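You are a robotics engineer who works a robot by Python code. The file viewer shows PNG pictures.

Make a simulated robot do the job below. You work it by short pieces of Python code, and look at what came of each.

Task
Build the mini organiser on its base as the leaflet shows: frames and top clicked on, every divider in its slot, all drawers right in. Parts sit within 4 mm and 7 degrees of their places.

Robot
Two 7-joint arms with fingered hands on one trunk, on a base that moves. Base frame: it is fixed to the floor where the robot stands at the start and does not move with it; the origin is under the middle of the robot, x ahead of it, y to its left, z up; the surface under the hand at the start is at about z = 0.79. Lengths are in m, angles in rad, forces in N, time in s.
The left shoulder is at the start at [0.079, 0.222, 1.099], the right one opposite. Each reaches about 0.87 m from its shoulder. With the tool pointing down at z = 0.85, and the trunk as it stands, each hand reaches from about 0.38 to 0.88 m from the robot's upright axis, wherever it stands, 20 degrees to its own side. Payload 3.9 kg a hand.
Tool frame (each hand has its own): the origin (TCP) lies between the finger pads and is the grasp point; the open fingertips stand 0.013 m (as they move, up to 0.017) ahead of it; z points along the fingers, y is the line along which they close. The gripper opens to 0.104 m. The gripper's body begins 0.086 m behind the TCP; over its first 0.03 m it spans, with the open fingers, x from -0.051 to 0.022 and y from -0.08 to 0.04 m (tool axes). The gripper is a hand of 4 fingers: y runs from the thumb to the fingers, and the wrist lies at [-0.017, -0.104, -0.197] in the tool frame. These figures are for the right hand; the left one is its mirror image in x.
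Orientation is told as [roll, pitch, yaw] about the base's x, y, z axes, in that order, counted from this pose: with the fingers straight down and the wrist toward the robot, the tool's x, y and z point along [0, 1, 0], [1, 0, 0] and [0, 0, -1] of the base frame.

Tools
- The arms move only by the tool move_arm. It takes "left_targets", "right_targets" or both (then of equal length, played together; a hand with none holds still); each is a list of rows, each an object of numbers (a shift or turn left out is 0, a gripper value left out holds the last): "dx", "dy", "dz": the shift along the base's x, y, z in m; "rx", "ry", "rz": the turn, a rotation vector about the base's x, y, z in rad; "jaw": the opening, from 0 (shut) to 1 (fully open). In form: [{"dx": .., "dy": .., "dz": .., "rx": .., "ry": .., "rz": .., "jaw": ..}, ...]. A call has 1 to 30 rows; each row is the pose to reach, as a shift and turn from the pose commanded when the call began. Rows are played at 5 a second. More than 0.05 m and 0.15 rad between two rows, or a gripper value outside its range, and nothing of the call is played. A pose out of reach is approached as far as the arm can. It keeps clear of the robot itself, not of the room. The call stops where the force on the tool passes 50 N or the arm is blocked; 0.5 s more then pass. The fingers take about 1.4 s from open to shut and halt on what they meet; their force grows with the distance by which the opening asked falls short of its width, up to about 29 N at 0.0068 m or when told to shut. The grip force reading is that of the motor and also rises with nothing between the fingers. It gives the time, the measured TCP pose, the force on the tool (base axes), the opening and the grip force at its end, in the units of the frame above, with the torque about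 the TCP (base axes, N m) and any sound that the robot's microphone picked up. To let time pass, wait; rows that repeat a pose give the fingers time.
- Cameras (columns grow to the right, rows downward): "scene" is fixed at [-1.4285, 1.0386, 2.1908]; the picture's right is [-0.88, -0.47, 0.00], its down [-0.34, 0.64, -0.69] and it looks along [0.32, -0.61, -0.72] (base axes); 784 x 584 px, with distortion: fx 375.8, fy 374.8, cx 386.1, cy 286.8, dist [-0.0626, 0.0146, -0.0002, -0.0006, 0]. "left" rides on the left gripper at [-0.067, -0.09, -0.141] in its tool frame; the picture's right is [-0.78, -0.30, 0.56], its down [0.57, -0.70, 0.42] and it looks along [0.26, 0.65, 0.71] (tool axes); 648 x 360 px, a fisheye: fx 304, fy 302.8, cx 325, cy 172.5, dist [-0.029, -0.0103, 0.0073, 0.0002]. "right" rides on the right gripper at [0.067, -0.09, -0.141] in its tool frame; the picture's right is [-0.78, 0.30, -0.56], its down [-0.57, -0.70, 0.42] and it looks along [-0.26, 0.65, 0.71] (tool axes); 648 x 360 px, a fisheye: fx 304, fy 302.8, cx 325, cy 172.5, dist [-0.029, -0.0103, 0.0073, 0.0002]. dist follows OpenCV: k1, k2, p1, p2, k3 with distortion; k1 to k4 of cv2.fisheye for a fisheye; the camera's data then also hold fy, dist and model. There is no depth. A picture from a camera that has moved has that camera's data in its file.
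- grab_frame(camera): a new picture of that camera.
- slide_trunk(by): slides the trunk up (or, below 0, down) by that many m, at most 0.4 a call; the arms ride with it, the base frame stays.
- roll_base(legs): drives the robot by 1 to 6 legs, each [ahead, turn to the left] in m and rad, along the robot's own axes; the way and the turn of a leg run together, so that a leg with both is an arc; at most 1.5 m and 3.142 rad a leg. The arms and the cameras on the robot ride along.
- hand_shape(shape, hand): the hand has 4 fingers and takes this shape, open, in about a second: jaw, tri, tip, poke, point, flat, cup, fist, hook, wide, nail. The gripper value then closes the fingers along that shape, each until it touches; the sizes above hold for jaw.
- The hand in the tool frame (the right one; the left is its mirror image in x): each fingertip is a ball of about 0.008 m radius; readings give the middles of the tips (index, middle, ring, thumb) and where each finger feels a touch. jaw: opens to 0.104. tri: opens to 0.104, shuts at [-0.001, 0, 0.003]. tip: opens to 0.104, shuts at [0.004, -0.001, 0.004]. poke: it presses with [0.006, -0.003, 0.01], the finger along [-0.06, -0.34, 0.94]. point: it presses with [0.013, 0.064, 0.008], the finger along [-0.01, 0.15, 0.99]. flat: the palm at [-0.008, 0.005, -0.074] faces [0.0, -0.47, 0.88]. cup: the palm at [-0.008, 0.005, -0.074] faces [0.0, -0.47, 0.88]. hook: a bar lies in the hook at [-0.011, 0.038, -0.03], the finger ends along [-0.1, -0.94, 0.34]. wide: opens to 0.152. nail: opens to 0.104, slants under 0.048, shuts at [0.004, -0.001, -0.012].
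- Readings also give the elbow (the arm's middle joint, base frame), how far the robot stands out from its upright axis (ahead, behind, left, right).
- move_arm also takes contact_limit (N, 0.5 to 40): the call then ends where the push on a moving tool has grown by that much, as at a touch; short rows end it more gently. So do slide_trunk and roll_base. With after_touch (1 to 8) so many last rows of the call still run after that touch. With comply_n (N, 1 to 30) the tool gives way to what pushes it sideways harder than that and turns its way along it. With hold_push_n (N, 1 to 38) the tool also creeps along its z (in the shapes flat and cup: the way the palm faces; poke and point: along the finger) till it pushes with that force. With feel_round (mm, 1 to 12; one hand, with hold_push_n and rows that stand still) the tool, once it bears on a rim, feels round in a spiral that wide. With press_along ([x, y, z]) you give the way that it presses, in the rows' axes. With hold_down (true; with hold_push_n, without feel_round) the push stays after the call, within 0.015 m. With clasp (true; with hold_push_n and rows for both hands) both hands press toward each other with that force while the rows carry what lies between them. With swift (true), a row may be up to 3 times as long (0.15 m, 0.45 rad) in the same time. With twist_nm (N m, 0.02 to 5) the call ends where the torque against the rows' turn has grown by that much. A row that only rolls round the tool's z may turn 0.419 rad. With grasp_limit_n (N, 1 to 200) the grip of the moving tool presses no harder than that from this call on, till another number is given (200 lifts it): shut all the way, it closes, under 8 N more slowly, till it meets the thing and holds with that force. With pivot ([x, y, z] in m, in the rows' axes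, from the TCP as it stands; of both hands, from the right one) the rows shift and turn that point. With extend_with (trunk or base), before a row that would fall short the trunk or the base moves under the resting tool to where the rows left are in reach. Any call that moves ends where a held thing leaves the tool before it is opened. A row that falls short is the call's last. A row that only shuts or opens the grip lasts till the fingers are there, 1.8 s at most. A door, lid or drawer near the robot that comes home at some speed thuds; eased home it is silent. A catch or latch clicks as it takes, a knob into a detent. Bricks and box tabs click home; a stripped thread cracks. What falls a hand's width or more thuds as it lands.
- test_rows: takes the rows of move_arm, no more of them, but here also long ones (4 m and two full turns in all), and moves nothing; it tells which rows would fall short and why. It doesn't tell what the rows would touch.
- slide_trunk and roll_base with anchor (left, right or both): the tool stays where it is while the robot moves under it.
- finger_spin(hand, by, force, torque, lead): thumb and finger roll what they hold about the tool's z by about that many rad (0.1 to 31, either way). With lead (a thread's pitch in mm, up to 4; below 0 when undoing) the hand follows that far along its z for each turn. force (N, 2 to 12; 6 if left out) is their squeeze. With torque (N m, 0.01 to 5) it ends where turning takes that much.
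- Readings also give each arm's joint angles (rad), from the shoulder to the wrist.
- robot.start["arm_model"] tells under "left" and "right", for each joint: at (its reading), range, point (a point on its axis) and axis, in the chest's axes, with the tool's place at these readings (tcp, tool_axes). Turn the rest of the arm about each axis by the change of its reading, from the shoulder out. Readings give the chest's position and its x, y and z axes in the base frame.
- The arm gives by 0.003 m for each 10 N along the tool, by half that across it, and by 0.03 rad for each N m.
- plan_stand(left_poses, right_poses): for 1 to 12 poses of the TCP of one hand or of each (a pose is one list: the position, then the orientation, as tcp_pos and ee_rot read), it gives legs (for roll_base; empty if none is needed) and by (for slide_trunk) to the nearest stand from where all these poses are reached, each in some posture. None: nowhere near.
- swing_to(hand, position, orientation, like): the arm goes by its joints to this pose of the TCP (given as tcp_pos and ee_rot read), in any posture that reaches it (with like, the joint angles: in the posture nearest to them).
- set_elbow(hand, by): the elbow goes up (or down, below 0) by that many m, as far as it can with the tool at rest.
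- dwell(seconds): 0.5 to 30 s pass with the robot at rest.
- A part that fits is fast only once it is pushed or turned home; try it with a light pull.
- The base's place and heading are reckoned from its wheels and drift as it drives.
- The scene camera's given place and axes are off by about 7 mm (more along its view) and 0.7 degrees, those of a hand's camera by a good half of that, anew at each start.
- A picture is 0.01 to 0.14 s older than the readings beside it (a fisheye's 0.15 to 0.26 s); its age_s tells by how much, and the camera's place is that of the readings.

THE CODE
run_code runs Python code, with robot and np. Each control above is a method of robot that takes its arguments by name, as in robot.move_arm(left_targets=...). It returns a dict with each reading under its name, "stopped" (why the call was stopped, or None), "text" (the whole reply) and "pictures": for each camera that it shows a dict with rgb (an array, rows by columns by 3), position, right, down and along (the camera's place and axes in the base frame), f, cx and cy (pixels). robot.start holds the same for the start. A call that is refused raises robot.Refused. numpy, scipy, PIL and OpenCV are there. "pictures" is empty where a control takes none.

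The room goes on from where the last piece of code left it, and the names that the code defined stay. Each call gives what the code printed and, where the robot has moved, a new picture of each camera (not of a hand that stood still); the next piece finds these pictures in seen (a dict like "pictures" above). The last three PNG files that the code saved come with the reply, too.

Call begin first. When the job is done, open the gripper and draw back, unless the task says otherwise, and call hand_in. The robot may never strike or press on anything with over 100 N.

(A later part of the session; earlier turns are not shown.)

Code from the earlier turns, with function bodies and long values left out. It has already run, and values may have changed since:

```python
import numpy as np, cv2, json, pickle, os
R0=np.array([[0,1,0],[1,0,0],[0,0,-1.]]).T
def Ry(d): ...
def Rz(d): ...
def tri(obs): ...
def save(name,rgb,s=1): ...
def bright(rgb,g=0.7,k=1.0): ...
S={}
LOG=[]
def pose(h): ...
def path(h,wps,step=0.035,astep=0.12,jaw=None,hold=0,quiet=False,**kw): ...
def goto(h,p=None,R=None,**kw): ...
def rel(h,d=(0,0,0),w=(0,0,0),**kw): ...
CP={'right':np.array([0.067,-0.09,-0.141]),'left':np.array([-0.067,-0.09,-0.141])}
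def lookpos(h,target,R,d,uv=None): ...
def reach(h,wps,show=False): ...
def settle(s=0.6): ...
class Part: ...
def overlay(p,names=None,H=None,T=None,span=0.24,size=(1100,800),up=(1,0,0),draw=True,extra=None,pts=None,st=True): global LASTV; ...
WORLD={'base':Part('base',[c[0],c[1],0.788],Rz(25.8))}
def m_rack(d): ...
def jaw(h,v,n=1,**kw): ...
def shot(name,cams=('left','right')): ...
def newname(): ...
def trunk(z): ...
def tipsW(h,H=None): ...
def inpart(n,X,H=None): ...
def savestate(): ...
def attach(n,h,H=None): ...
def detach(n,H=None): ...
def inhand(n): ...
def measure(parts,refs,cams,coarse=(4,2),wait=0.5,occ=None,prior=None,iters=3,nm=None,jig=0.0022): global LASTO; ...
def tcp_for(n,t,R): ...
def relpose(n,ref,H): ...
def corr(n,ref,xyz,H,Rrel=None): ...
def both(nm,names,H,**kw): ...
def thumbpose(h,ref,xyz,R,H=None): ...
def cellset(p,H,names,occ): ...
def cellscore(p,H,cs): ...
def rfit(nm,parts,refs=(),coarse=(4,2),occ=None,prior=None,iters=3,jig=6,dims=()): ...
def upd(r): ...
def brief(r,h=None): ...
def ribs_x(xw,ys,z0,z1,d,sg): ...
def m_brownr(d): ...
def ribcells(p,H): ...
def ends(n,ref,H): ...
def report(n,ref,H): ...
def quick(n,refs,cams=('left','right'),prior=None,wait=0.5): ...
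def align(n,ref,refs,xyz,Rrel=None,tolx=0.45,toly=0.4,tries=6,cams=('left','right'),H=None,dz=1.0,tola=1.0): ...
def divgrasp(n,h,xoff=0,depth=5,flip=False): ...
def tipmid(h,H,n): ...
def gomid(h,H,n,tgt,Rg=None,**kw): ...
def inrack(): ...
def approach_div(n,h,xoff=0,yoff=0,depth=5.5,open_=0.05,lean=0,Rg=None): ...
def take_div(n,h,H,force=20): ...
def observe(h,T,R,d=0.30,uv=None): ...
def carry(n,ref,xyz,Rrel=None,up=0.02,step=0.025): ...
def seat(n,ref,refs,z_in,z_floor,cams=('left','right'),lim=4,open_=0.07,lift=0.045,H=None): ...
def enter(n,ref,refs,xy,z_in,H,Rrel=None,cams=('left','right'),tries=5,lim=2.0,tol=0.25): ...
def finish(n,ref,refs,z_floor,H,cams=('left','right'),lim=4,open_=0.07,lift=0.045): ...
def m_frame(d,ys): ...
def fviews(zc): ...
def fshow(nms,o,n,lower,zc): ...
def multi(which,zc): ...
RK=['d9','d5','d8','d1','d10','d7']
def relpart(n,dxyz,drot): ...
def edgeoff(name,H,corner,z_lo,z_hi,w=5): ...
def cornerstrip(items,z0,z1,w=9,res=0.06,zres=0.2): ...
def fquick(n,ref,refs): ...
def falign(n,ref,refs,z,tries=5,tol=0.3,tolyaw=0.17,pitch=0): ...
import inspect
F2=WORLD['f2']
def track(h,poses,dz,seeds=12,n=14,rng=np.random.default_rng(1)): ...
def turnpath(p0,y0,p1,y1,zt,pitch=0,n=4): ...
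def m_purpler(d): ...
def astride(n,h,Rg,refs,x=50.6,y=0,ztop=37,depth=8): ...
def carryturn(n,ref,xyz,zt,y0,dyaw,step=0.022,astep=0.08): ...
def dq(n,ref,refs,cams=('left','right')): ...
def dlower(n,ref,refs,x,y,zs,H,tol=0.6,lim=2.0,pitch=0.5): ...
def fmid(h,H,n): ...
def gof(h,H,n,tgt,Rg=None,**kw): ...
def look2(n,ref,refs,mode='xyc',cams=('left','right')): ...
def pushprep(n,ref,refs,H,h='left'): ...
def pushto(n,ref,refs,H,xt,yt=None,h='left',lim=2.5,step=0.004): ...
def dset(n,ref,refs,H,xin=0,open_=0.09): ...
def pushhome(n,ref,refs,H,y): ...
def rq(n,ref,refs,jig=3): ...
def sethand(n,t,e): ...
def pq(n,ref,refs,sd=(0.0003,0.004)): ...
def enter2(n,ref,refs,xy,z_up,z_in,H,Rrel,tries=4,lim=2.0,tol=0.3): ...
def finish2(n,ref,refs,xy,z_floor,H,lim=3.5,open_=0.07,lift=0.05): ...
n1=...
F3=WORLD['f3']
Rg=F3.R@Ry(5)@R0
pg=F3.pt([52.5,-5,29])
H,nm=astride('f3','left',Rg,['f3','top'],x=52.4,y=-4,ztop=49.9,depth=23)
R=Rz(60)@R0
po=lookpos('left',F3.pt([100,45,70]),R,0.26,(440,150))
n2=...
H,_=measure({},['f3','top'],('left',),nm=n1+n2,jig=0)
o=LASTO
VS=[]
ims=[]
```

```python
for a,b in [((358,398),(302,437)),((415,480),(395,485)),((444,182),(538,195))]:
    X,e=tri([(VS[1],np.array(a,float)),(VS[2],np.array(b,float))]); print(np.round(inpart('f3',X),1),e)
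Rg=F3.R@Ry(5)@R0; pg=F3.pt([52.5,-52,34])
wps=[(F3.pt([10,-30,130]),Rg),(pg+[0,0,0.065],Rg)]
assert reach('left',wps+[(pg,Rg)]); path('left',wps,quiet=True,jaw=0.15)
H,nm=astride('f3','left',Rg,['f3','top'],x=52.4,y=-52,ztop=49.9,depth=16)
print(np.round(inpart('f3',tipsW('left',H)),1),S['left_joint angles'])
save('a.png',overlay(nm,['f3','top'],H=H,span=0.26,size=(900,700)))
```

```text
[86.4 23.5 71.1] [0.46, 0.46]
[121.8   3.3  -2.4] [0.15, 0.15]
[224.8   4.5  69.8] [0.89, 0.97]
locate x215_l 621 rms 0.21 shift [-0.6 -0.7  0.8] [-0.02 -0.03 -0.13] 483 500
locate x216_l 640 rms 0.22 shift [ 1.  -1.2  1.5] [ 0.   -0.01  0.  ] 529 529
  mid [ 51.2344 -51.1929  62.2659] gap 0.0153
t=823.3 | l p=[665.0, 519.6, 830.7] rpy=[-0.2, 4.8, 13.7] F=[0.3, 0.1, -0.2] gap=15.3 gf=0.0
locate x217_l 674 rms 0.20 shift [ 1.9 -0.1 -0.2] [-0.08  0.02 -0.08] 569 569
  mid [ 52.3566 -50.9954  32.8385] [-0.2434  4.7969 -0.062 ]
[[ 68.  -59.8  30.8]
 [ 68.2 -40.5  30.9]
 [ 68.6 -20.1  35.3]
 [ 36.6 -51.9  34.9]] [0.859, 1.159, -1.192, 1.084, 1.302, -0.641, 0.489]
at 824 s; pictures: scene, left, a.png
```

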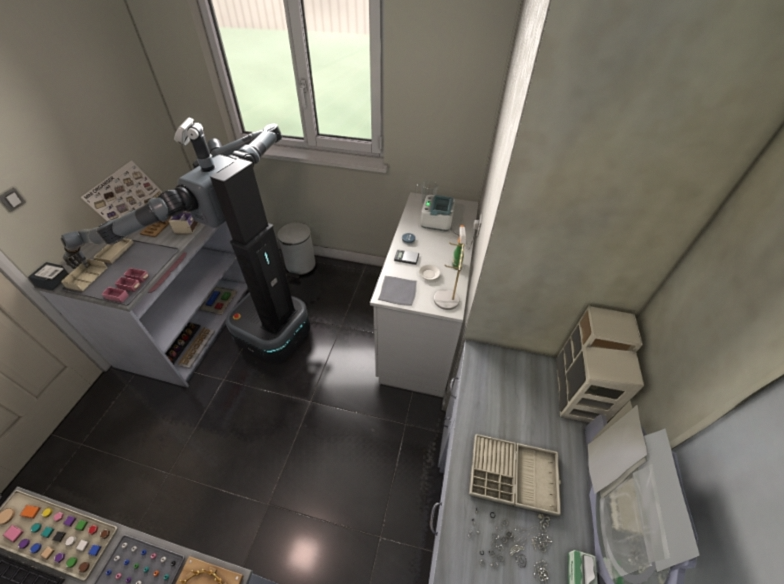

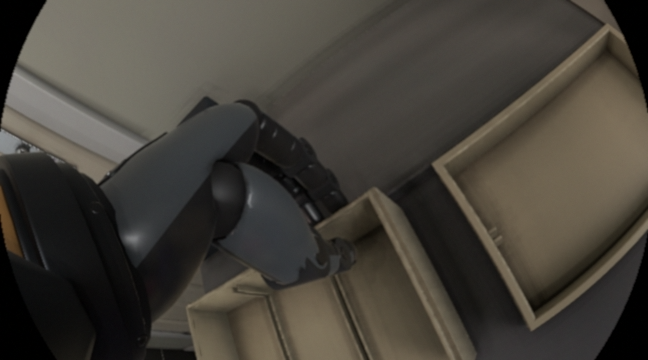

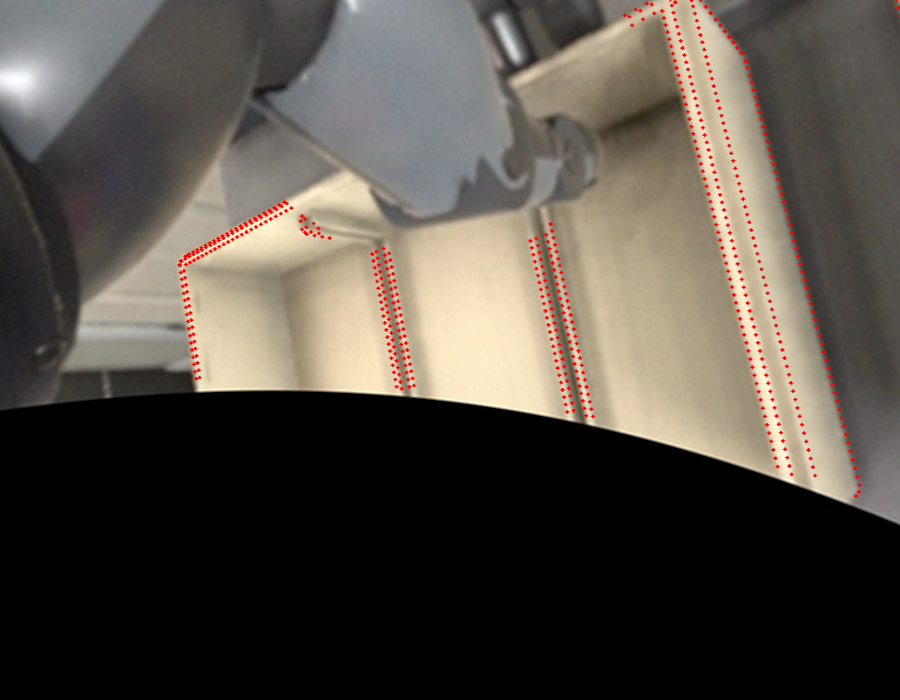

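```python
r=jaw('left',0.0,3,grasp_limit_n=200); brief(r,'left'); attach('f3','left',H)
r=rel('left',F3.R@np.array([-0.065,-0.008,0.0012]),step=0.005,contact_limit=5,hold=1)
H,nm=measure({'f3':'xyzabc'},['top'],('left',),jig=2); detach('f3',H)
r=jaw('left',0.16,3); r=rel('left',[0,0,0.06],step=0.012,hold=1,contact_limit=3)
P=WORLD['f3']; yw=np.degrees(np.arctan2(P.R[1,0],P.R[0,0])); WORLD['f3']=Part('f3r',[P.t[0],P.t[1],0.7943],Rz(yw))
goto('left',WORLD['f3'].pt([10,20,105]),WORLD['f3'].R@R0,quiet=True); settle(0.5)
H,nm=measure({'f3':'xyc'},['top'],('left',),jig=3); F3=WORLD['f3']
save('a.png',overlay(nm[0],['f3','top'],H=H,span=0.3,size=(900,700)))
```

```text
t=825.4 | l p=[664.6, 519.2, 830.9] rpy=[-0.3, 4.6, 13.6] F=[0.28, 0.04, 0.08] gap=0.1 gf=29.2 | touch [[-6, 2, 4], [11, 1, 3], [30, 0, 2], [0, -4, 1]]
t=828.7 | l p=[605.0, 495.3, 829.7] rpy=[-0.4, 4.6, 13.6] F=[0.7, 0.1, 0.0] gap=0.1 gf=29.1 | touch [[-7, 2, 5], [12, 0, 4], [30, 0, 0], [1, -4, 2]]
measure ['x218_l'] [(741, 0.16)] shift [[0.4, 0.1, 0.2]] 563 589 574 588 631 631
   f3 [539.5 531.2 793.5] [ 0.21  0.78 16.15] moved [-1.4 -2.7  0.6] [ 0.7  0.2 -2.5] se [0.1 0.2 0.1 3.2 0.9 0.9]
t=833.5 | l p=[604.0, 495.3, 891.4] rpy=[-0.2, 4.7, 13.5] F=[0.1, -1.0, 0.2] gap=18.6 gf=0.0
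measure ['x219_l'] [(595, 0.16)] shift [[1.4, 0.1, 0.3]] 511 556 556 556 556 556 508
   f3 [538.9 530.3 794.3] [ 0.    0.   16.23] moved [-0.6 -0.9  0. ] [0.  0.  0.1] se [0.1 0.1 0.  0.  0.  0.9]
at 836 s; pictures: scene, left, a.png
```

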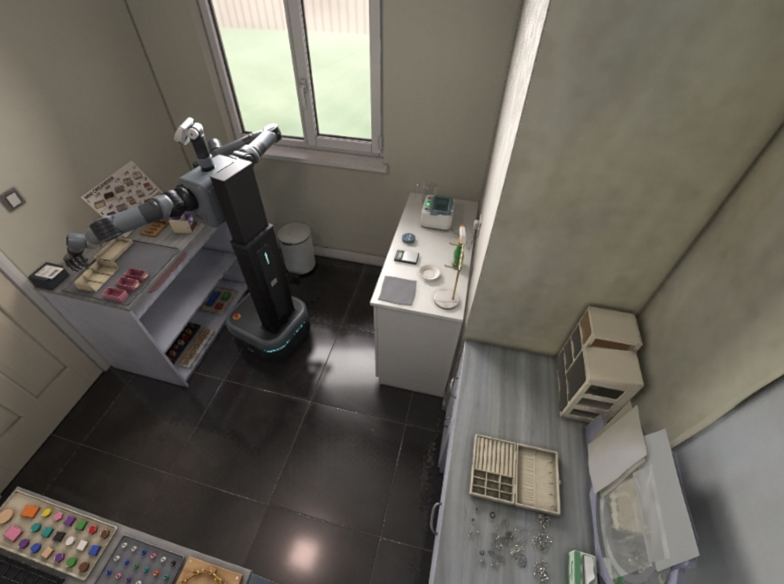

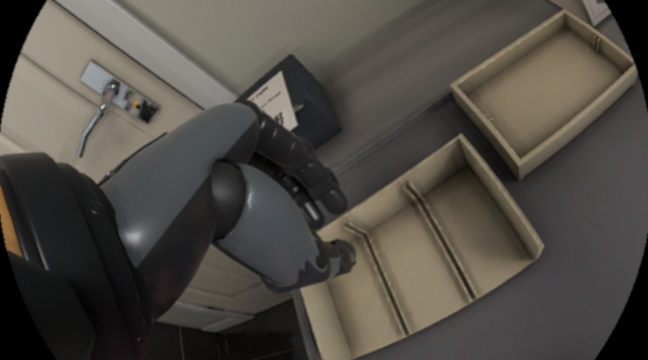

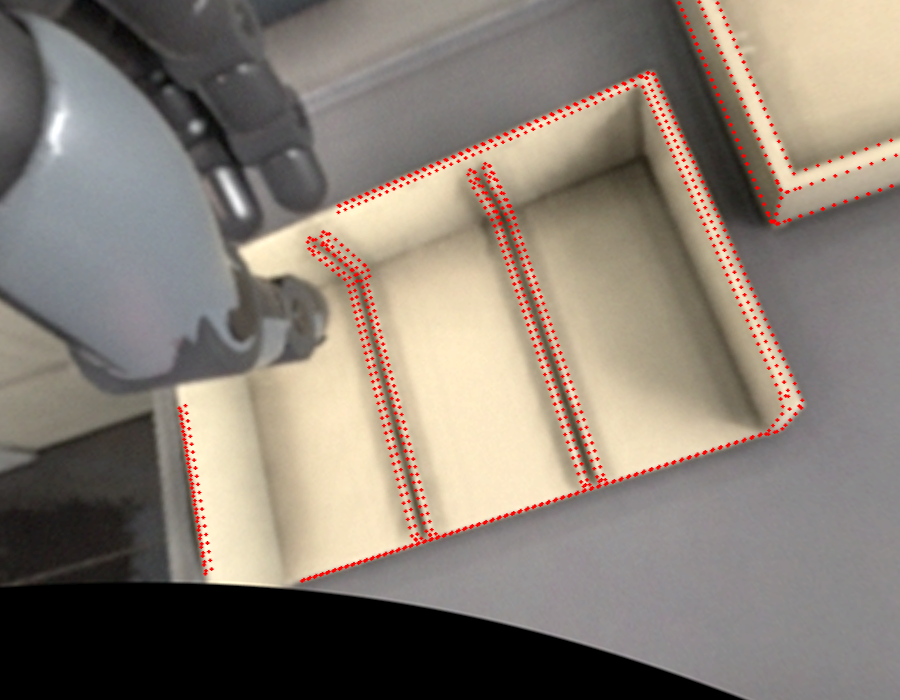

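```python
Rg=F3.R@Ry(5)@R0; pg=F3.pt([52.5,-7,29])
assert reach('left',[(pg+[0,0,0.07],Rg),(pg,Rg)]); goto('left',pg+[0,0,0.07],Rg,quiet=True)
H,nm=astride('f3','left',Rg,['f3','top'],x=52.4,y=-7,ztop=49.9,depth=22)
if tipmid('left',H,'f3')[2]<31:
    r=jaw('left',0.0,3,grasp_limit_n=200); brief(r,'left'); attach('f3','left',H); print(inhand('f3'))
    r=rel('left',[0,0,0.018],step=0.004,hold=1,contact_limit=6)
    H,nm=measure({'f3':'xyzabc'},['top'],('left',),jig=4,wait=1.5); print(inhand('f3'))
    H,nm=quick('f3',['top'],('left',),wait=2)
    save('a.png',overlay(nm[0],['f3','top'],H=H,span=0.26,size=(900,700)))
```

```text
locate x220_l 613 rms 0.18 shift [ 1.6 -0.   0.8] [-0.17  0.06  0.02] 599 599
locate x221_l 689 rms 0.19 shift [ 0.4 -1.  -0.5] [-0.14  0.09  0.03] 609 609
  mid [51.9914 -6.3903 60.8044] gap 0.0186
t=842.4 | l p=[591.6, 538.3, 824.5] rpy=[-0.1, 4.8, 16.4] F=[0.5, 0.4, 0.5] gap=18.6 gf=0.0
locate x222_l 762 rms 0.20 shift [ 0.8 -0.7 -0.1] [-0.1   0.06  0.02] 669 669
  mid [52.5097 -6.9597 27.4589] [-0.1334  4.8372  0.1635]
t=844.2 | l p=[591.6, 538.3, 824.3] rpy=[-0.1, 4.6, 16.2] F=[0.45, 0.2, 0.37] gap=0.4 gf=28.4 | touch [[-6, 1, 5], [11, 0, 5], [30, -1, 1], [1, -4, 2]]
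t=[  8.3 -50.6  34.5] R=[-179.9    4.8   90.2]
t=845.9 | l p=[593.1, 538.2, 842.5] rpy=[-0.2, 5.0, 16.4] F=[-1.1, -1.2, -1.7] gap=0.3 gf=28.7 | touch [[-7, 2, 4], [11, -1, 4], [29, -2, 0], [0, -3, 2]]
measure ['x223_l'] [(767, 0.17)] shift [[-0.3, 0.1, 0.3]] 503 527 668 668 668 668 553 668
   f3 [539.  525.8 812.5] [ 0.36  0.97 21.51] moved [-4.6 -1.5 -0. ] [ 0.7  0.  -5.3] se [0.  0.1 0.1 1.9 1.3 0.5]
t=[  3.7 -52.1  34.5] R=[-179.8    4.2   84.9]
x224_l [0.16] t=[  3.7 -52.1  34.6] R=[-178.9    4.5   84.4]
at 849 s; pictures: scene, left, a.png
```

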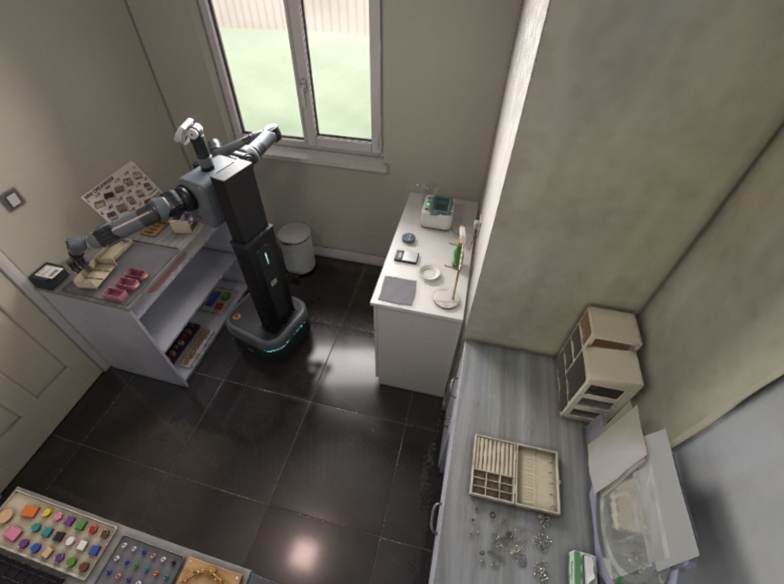

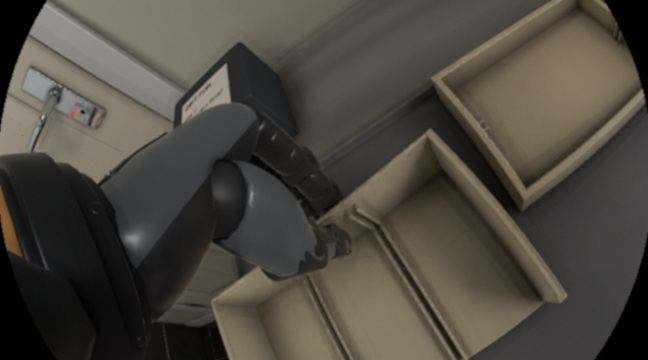

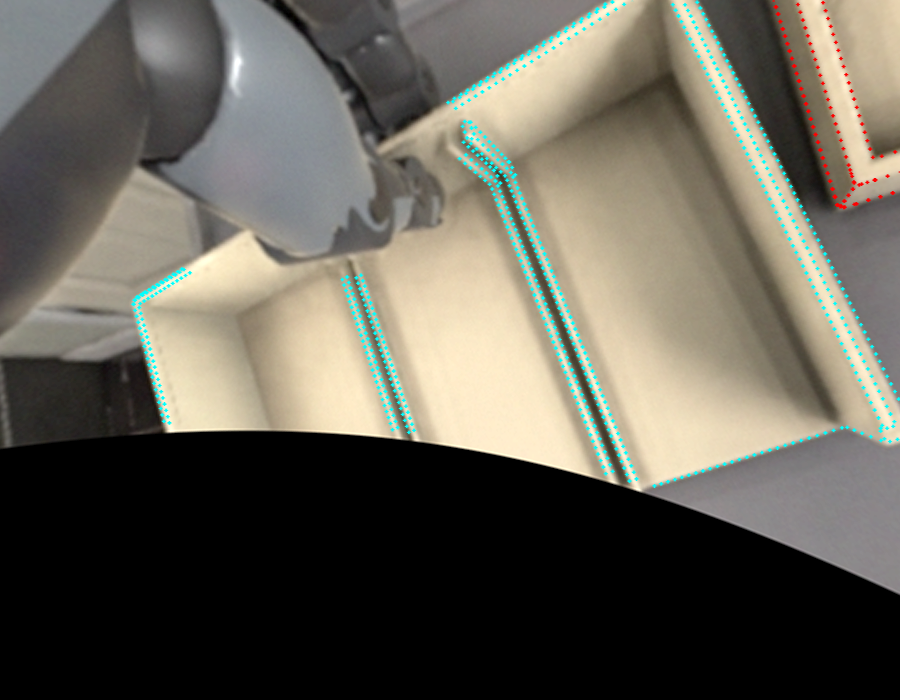

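```python
p0,Rn=pose('left'); wps=[(p0+[0,0,0.05],Rn),([0.56,0.30,0.895],Rn)]; assert reach('left',wps); path('left',wps,step=0.02,quiet=True)
trunk(0.24)
p1,R1=tcp_for('f3',F2.pt([0,0,46+16]),F2.R); wps=[([p1[0],p1[1]+0.1,0.98],R1),(p1+[0,0,0.02],R1),(p1,R1)]; assert reach('left',wps); path('left',wps,step=0.02,astep=0.06,hold=1); print(S['left_joint angles'])
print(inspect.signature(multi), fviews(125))
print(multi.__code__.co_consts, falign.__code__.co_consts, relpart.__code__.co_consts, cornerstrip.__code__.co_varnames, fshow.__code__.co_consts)
```

```text
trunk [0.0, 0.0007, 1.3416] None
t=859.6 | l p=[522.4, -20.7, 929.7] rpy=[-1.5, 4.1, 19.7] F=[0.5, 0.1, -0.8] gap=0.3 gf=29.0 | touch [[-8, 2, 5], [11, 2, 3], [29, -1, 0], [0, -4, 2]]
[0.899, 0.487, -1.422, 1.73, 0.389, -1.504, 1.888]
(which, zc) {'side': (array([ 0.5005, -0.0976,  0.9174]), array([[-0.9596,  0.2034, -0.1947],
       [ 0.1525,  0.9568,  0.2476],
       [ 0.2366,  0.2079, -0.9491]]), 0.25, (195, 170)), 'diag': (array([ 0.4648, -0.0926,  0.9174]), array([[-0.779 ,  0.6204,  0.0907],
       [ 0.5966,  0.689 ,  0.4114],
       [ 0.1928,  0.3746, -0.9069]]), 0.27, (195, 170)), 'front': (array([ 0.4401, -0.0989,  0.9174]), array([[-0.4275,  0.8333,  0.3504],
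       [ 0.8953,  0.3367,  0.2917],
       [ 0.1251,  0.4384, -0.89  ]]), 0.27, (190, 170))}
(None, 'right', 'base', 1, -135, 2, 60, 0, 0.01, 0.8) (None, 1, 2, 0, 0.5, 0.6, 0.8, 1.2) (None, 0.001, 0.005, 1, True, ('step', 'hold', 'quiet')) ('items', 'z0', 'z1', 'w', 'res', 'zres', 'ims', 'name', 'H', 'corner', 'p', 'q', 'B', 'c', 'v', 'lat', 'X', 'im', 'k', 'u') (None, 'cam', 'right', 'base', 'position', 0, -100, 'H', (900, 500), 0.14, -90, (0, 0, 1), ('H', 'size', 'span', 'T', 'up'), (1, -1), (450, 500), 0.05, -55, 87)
at 860 s; pictures: scene, right, left
```

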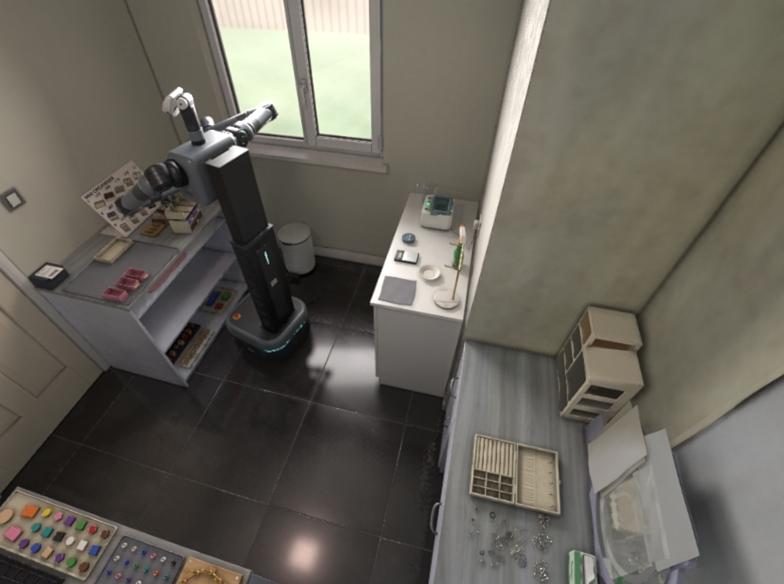

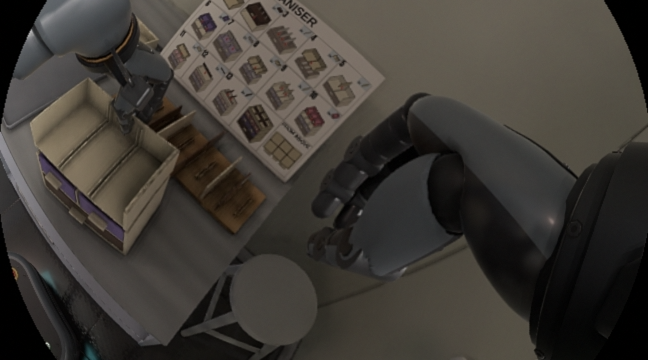

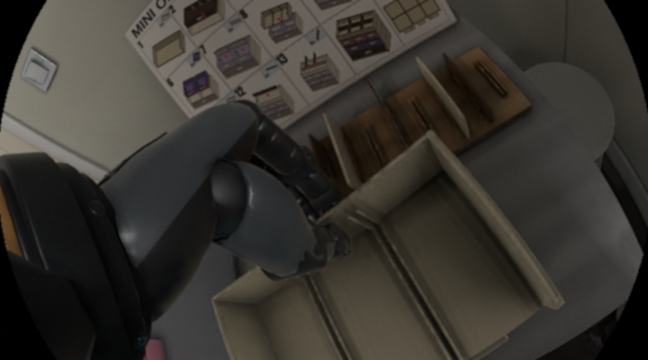

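```python
for zc in (45,91):
    for k,(T,R,d,uv) in fviews(zc).items():
        po=lookpos('right',T,R,d,uv); print(zc,k,np.round(inpart('base',po)),np.round(inpart('base',po+R@CP['right'])), reach('right',[(po,R)]) if zc==91 else '')
print(S['right_joint angles'],pose('right')[0])
```

```text
45 side [  60. -165.   94.] [ -38. -241.  224.] 
45 diag [ -47. -175.  102.] [-190. -194.  208.] 
45 front [-130. -148.  106.] [-272.  -91.  199.] 
91 side [  60. -165.  140.] [ -38. -241.  270.] True
91 diag [ -47. -175.  148.] [-190. -194.  254.] True
91 front [-130. -148.  152.] [-272.  -91.  245.] True
[-0.037, 1.695, -0.208, 2.374, 1.03, -0.609, 0.635] [ 0.505  -0.2613  1.1241]
at 860 s; pictures: scene
```

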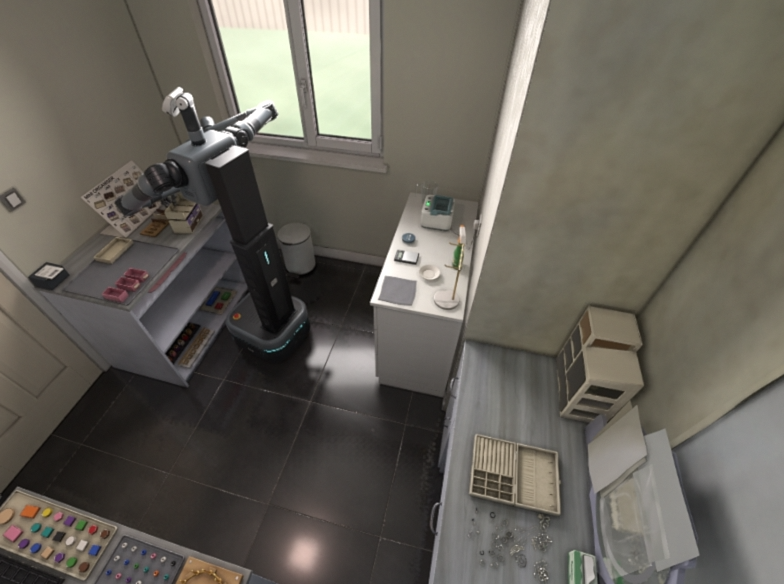

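```python
v=multi(['front','side'],91); print(v)
RF=['f2','base','puA','puB','brown']
H,_=measure({'f3':'xyzabc'},RF+RK[:0],('left',),nm=v,jig=4); o=LASTO
for i,n in enumerate(v): print(n,[np.round(x,2) for x in relpose('f3','f2',o['H'][i])])
save('a.png',fshow(v,o,'f3','f2',95))
```

```text
['x225_l', 'x225_r', 'x226_l', 'x226_r']
measure ['x225_l', 'x225_r', 'x226_l', 'x226_r'] [(337, 0.21), (434, 0.15), (338, 0.22), (448, 0.16)] shift [[-0.8, 1.6, -1.1]] 1393 1396 1393 1396 1045 1396 1156 1085
   f3 [469.8 -33.9 896.9] [-1.12 -1.11 24.62] moved [0.6 0.8 0.8] [-0.9 -1.   1.1] se [0.  0.1 0.1 1.2 0.8 0.4]
x225_l [array([-0.7 , -0.69, 62.45]), array([-1.18, -1.04, -1.12])]
x225_r [array([-0.7 , -0.69, 62.45]), array([-1.18, -1.04, -1.12])]
x226_l [array([-0.1 ,  0.74, 61.56]), array([-1.12, -1.11, -1.05])]
x226_r [array([-0.1 ,  0.74, 61.56]), array([-1.12, -1.11, -1.05])]
at 866 s; pictures: scene, right, a.png
```

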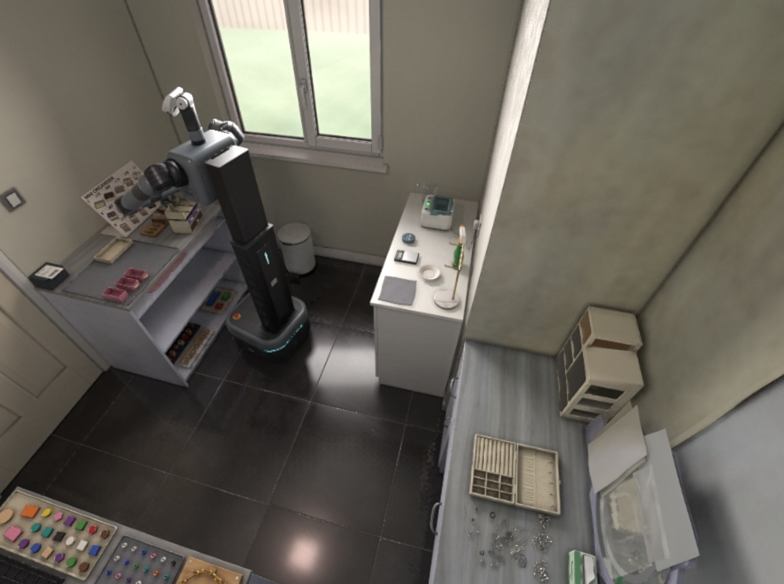

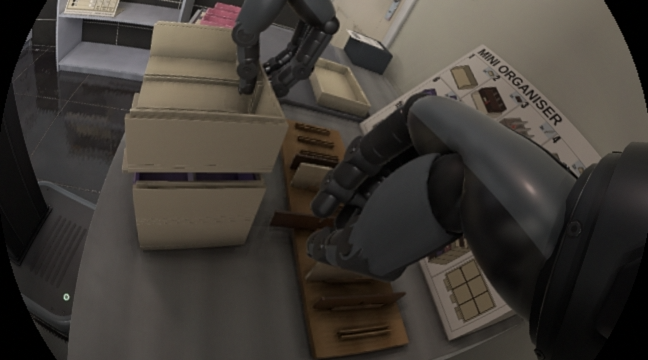

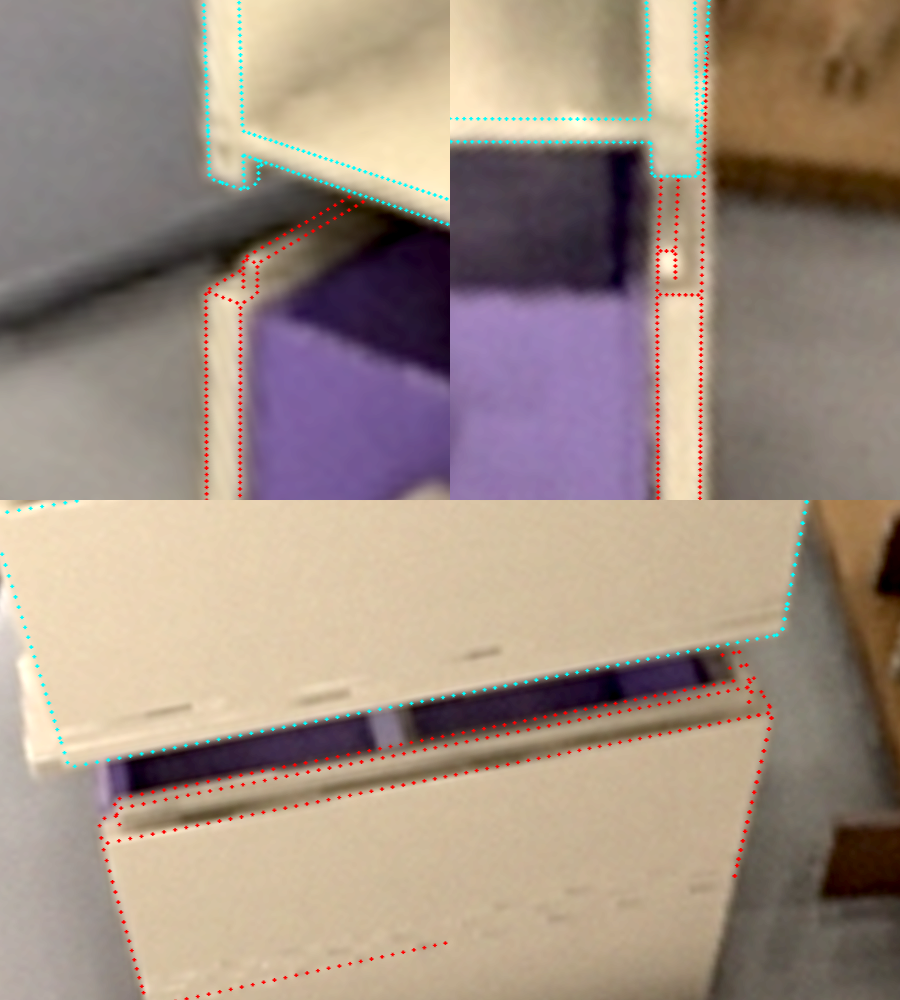

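```python
Bs=WORLD['f2']
out=falign('f3','f2',RF,53.5)
print(type(out), [type(x) for x in out] if isinstance(out,tuple) else '')
```

```text
x227_l [0.21, 0.17] t=[  4.3 -51.2  35.5] R=[180.    5.4  85.4]  rel [-0.19  0.65 61.66] [-1.14 -1.24 -1.09]
x228_l [0.21, 0.15] t=[  4.3 -51.1  35.6] R=[179.9   5.5  85.5]  rel [ 0.24  0.75 53.63] [-0.12 -0.15 -0.44]
x229_l [0.2, 0.15] t=[  4.2 -51.1  35.6] R=[179.8   5.5  85.5]  rel [ 0.07 -0.14 54.56] [-0.21  0.12  0.02]
<class 'tuple'> [<class 'dict'>, <class 'list'>, <class 'numpy.bool'>, <class 'numpy.ndarray'>, <class 'numpy.ndarray'>]
at 868 s; pictures: scene, left
```

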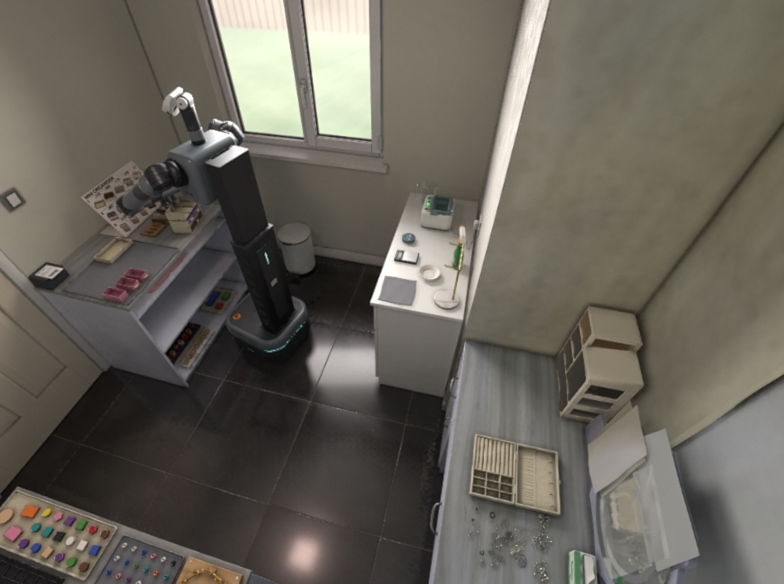

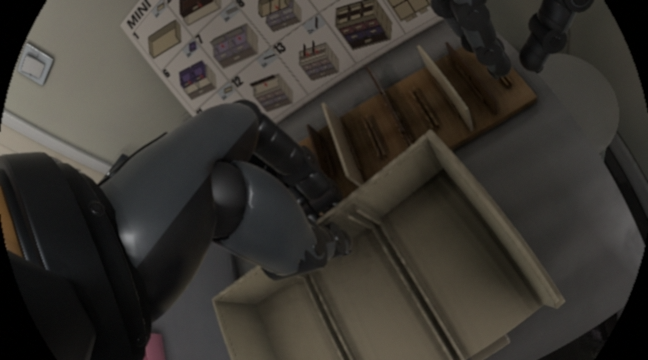

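```python
v=list(out[1])+multi(['front','side'],91)
H,_=measure({'f3':'xyzabc'},RF,('left',),nm=v,jig=2); o=LASTO
for i,n in enumerate(v):
    if n.endswith('r'): print(n,[np.round(x,2) for x in relpose('f3','f2',o['H'][i])])
print(inhand('f3'))
save('a.png',fshow(v[2:],dict(o,H=o['H'][2:]),'f3','f2',92))
```

```text
measure ['x229_l', 'x229_r', 'x230_l', 'x230_r', 'x231_l', 'x231_r'] [(338, 0.2), (383, 0.15), (338, 0.21), (410, 0.15), (338, 0.22), (380, 0.18)] shift [[-1.9, -0.5, -1.3]] 1881 1954 1907 1954 1814 1954
   f3 [470.4 -34.7 889.1] [-0.39  0.06 25.69] moved [0.  0.  0.1] [-0. -0.  0.] se [0.  0.1 0.  1.1 0.7 0.4]
x229_r [array([ 0.09, -0.17, 54.55]), array([-0.22,  0.08, -0.01])]
x230_r [array([-0.08, -0.62, 54.35]), array([-0.32,  0.09, -0.02])]
x231_r [array([ 0.1 , -0.28, 53.81]), array([-0.39,  0.06,  0.02])]
t=[  4.3 -51.1  35.7] R=[179.8   5.6  85.5]
at 876 s; pictures: scene, right, a.png
```

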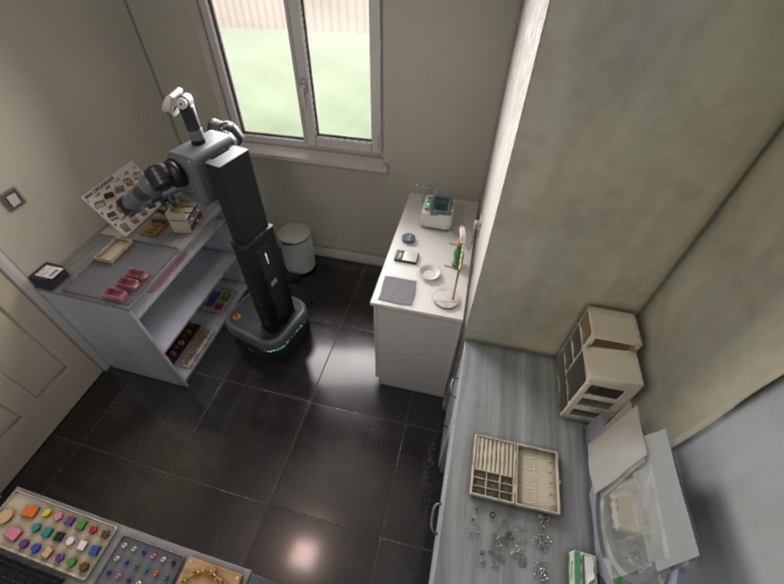

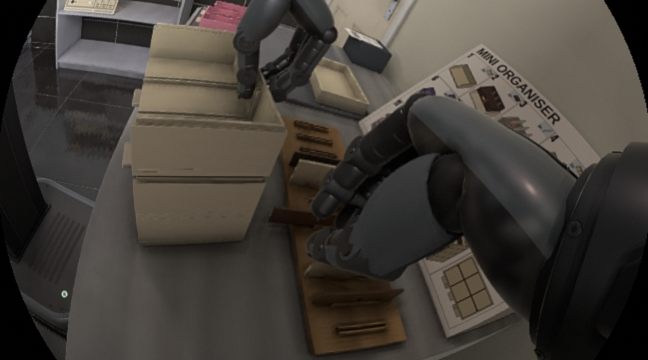

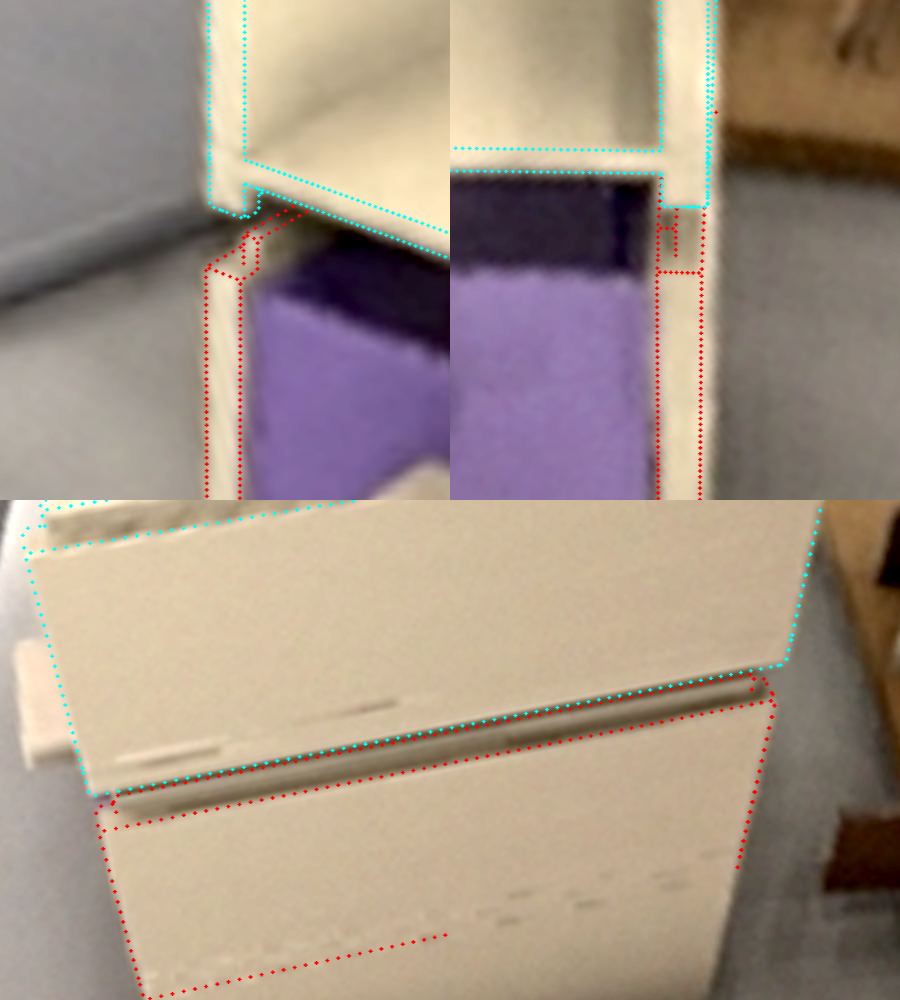

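```python
r=rel('left',F2.R@np.array([0,0.0002,-0.0092]),F2.R@np.radians([0.25,0,0]),step=0.0012,contact_limit=3.5,hold=1)
print(r['text'][:300])
out=fquick('f3','f2',RF); H,nm=out[0],out[1]; print(S['left_ft_force'],S['left_ft_torque'])
save('a.png',overlay(nm[1],['f3','f2'],H=H,size=(1100,600),span=0.14,T=F2.pt([0,-90,46]),up=(0,0,1),draw=False))
```

```text
t=878.3 | STOP: stopped in row 9 (left hand): the force on the tool changed by as much as was asked; the commanded pose now li | l p=[522.5, -19.6, 912.5] rpy=[-0.7, 5.5, 21.0] F=[-0.3, 0.6, -2.3] gap=0.3 gf=29.4 | touch [[-8, 2, 4], [10, 1, 4], [29, 0, 0], [1, -4, 2]]
clock: 878.3
left_tcp_pos: [0.5225, -0.0196, 0.9125]
left_ee_rot: [-0.012, 0.096, 0.367]
left_ft_force: [-0.3, 0.6, -2.3]
left_ft_torque: [0.03, -0.03, 0.01]
left_finger_gap: 0.0003
left_grip_force: 29.4
left_shape: jaw
left_fingertips: [[-0.006, 0.0068, 0.0036], [0.0117, 0.0059, 0.0031], [0.0295, 0
x232_l [0.21, 0.17] t=[  4.4 -51.1  35.6] R=[-180.     5.3   85.5]  rel [-0.06  0.05 46.21] [-0.14  0.23 -0.05]
[-1.2, 1.6, -2.2] [0.01, -0.03, 0.0]
at 879 s; pictures: scene, left, a.png
```

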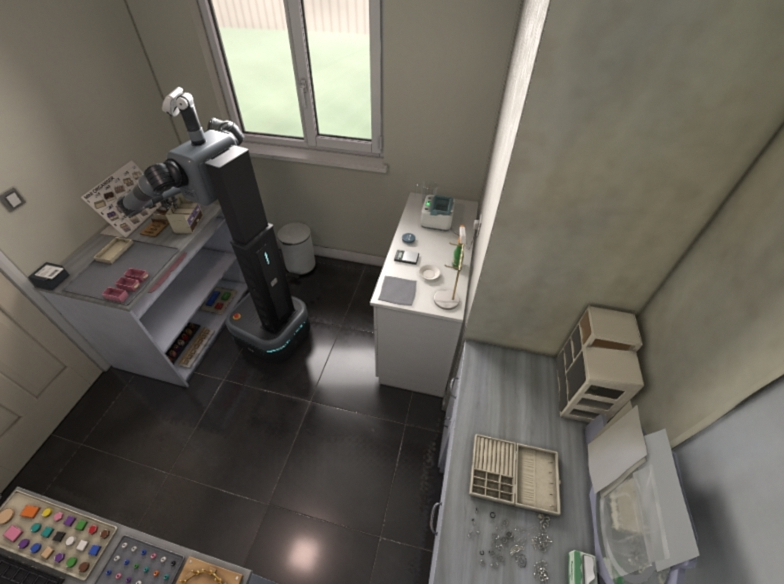

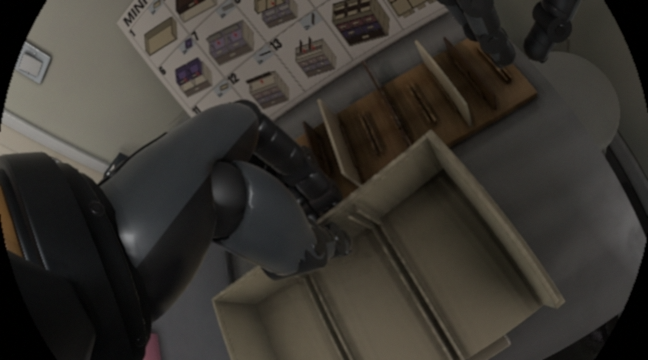

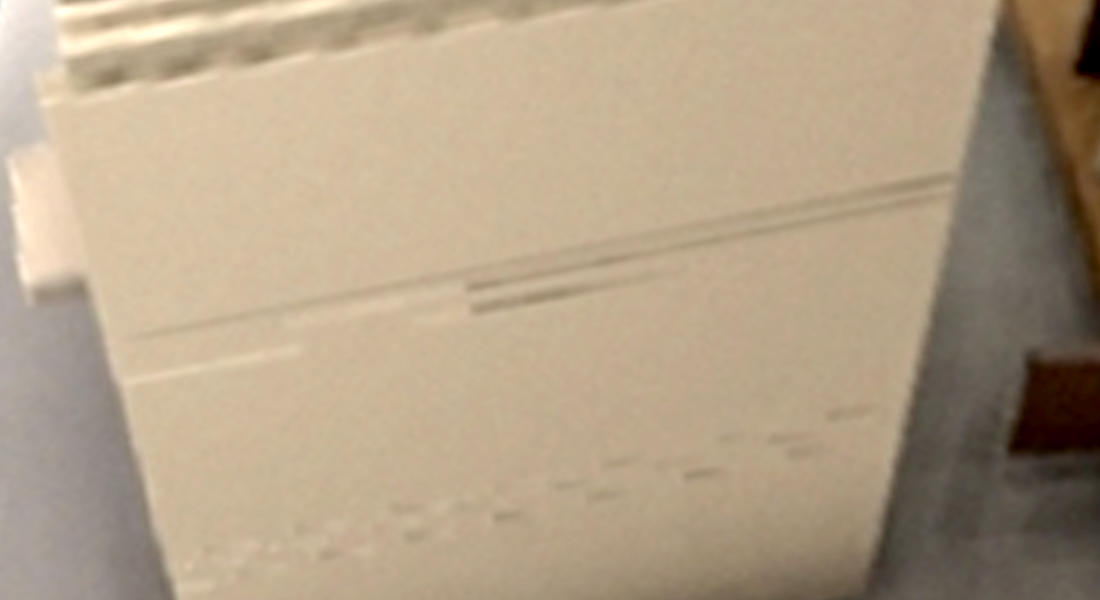

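```python
print([k for k in r if not k.startswith(('left','right'))]); print(r['stopped']); print([ (l['clock'],l.get('heard')) for l in LOG if l.get('heard')])
r=rel('left',[0,0,-0.004],step=0.001,contact_limit=9,hold=1)
print(r.get('heard'))
out=fquick('f3','f2',RF); H,nm=out[0],out[1]; print(S['left_ft_force'],S['left_ft_torque'])
```

```text
['stopped', 'text', 'clock', 'trunk travel left (down, up)', 'robot x, y, heading', 'stands out', 'chest position', 'chest axes', 'stopped in row 9 (left hand)', 'pictures']
stopped in row 9 (left hand): the force on the tool changed by as much as was asked; the commanded pose now lies on the row's line, as far along as the tool got
[(455.5, 'snap')]
t=880.0 | l p=[522.8, -19.6, 912.1] rpy=[-0.7, 5.4, 21.0] F=[-1.3, 1.8, 5.6] gap=0.3 gf=28.8 | touch [[-9, 2, 4], [11, 2, 5], [29, 0, 0], [1, -4, 2]] | heard=snap
snap
x233_l [0.21, 0.18] t=[  4.4 -51.2  35.1] R=[-179.8    5.2   85.5]  rel [ 0.19 -0.01 46.42] [-0.05  0.25 -0.  ]
[0.1, 0.9, 6.1] [0.05, -0.07, 0.0]
at 881 s; pictures: scene
```

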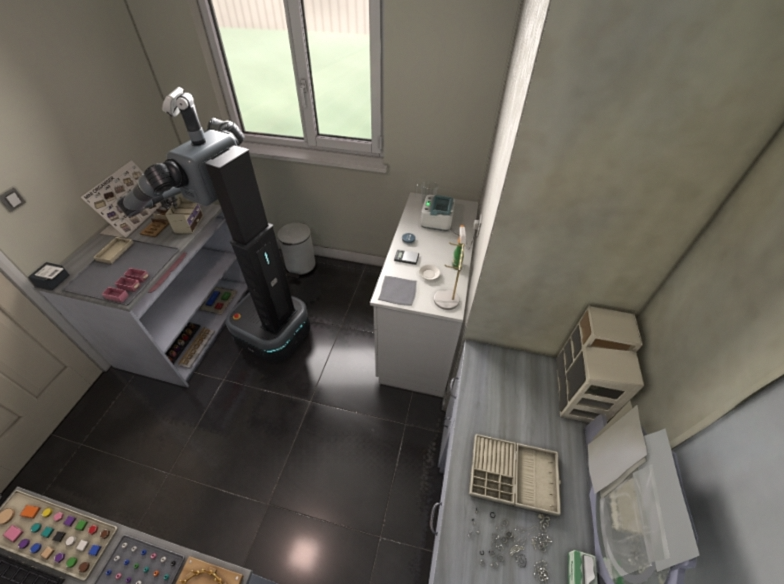

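```python
r=rel('left',[0,0,0.003],step=0.001,hold=1); r=settle(0.5); brief(r,'left')
for i in range(3):
    if S['left_ft_force'][2]<-3.3: break
    r=rel('left',[0,0,0.001],hold=1,quiet=True); r=settle(0.5); brief(r,'left')
out=fquick('f3','f2',RF); H,nm=out[0],out[1]
r=rel('left',[0,0,-0.0015],hold=2); 
WORLD['f3']=Part('f3r',F2.pt([0,0,46.1]),F2.R); F3=WORLD['f3']
r=jaw('left',0.17,3); brief(r,'left')
r=rel('left',[0,0,0.06],step=0.01,hold=1,contact_limit=3)
H,nm=measure({'f3':'xyzabc','f2':'xyc'},RK[:0]+['rack','d5','d7','d9'],('left','right'),jig=2); print(relpose('f3','f2',H))
save('a.png',both(nm,['f3','f2'],H,span=0.26)); savestate()
```

```text
t=881.4 | l p=[522.7, -19.6, 912.3] rpy=[-0.6, 5.6, 21.0] F=[1.5, -0.5, 2.1] gap=0.3 gf=28.8 | touch [[-7, 2, 3], [11, 1, 5], [29, -1, 0], [-1, -2, 2]]
t=881.9 | l p=[522.7, -19.5, 912.3] rpy=[-0.6, 5.6, 21.0] F=[0.98, -1.03, 2.58] gap=0.3 gf=28.8 | touch [[-9, 2, 4], [11, 1, 5], [29, -1, 0], [0, -3, 2]]
t=882.9 | l p=[522.7, -19.6, 912.5] rpy=[-0.5, 5.6, 21.0] F=[0.16, -0.8, 0.93] gap=0.3 gf=28.7 | touch [[-8, 2, 4], [12, 1, 5], [29, -1, 0], [0, -3, 2]]
t=883.9 | l p=[522.5, -19.2, 912.6] rpy=[-0.5, 5.6, 21.0] F=[0.3, -1.3, -2.13] gap=0.3 gf=28.7 | touch [[-8, 2, 4], [10, 1, 5], [29, -1, 0], [0, -3, 2]]
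t=884.9 | l p=[522.6, -19.1, 912.8] rpy=[-0.5, 5.6, 21.0] F=[-0.87, -0.3, -4.27] gap=0.3 gf=28.7 | touch [[-9, 2, 4], [11, 2, 5], [29, -1, 0], [0, -3, 2]]
x234_l [0.2, 0.16] t=[  4.2 -51.   35.8] R=[180.    5.3  85.4]  rel [ 0.08  0.09 46.34] [-0.09  0.27  0.05]
t=886.1 | l p=[522.7, -19.4, 912.7] rpy=[-0.6, 5.4, 21.0] F=[0.48, 1.13, -2.94] gap=0.3 gf=29.3 | touch [[-8, 2, 4], [11, 1, 5], [30, -1, 0], [-1, -4, 2]]
t=887.7 | l p=[522.6, -18.3, 913.3] rpy=[-0.6, 5.7, 21.0] F=[0.29, 0.54, -0.8] gap=18.6 gf=0.0
t=890.5 | l p=[521.4, -17.8, 973.9] rpy=[-0.5, 5.5, 21.1] F=[0.3, 0.3, 0.3] gap=18.6 gf=0.0
measure ['x235_l', 'x235_r'] [(357, 0.15), (511, 0.18)] shift [[0.9, -0.1, -0.9], [0.1, 0.0, -1.1]] 811 868 867 865 807 864
   f3 [471.6 -34.2 881.6] [-0.08  0.08 25.53] moved [1.4 0.3 0.2] [-0.1  0.  -0.1] se [0.1 0.2 0.2 1.4 1.7 1. ]
   f2 [471.2 -34.8 835.3] [ 0.    0.   25.78] moved [ 1.  -0.3  0. ] [0.  0.  0.1] se [0.4 0.4 0.  0.  0.  6.9]
(array([ 0.6075,  0.3106, 46.2505]), array([-0.0778,  0.0753, -0.2481]))
at 891 s; pictures: scene, left, a.png
```

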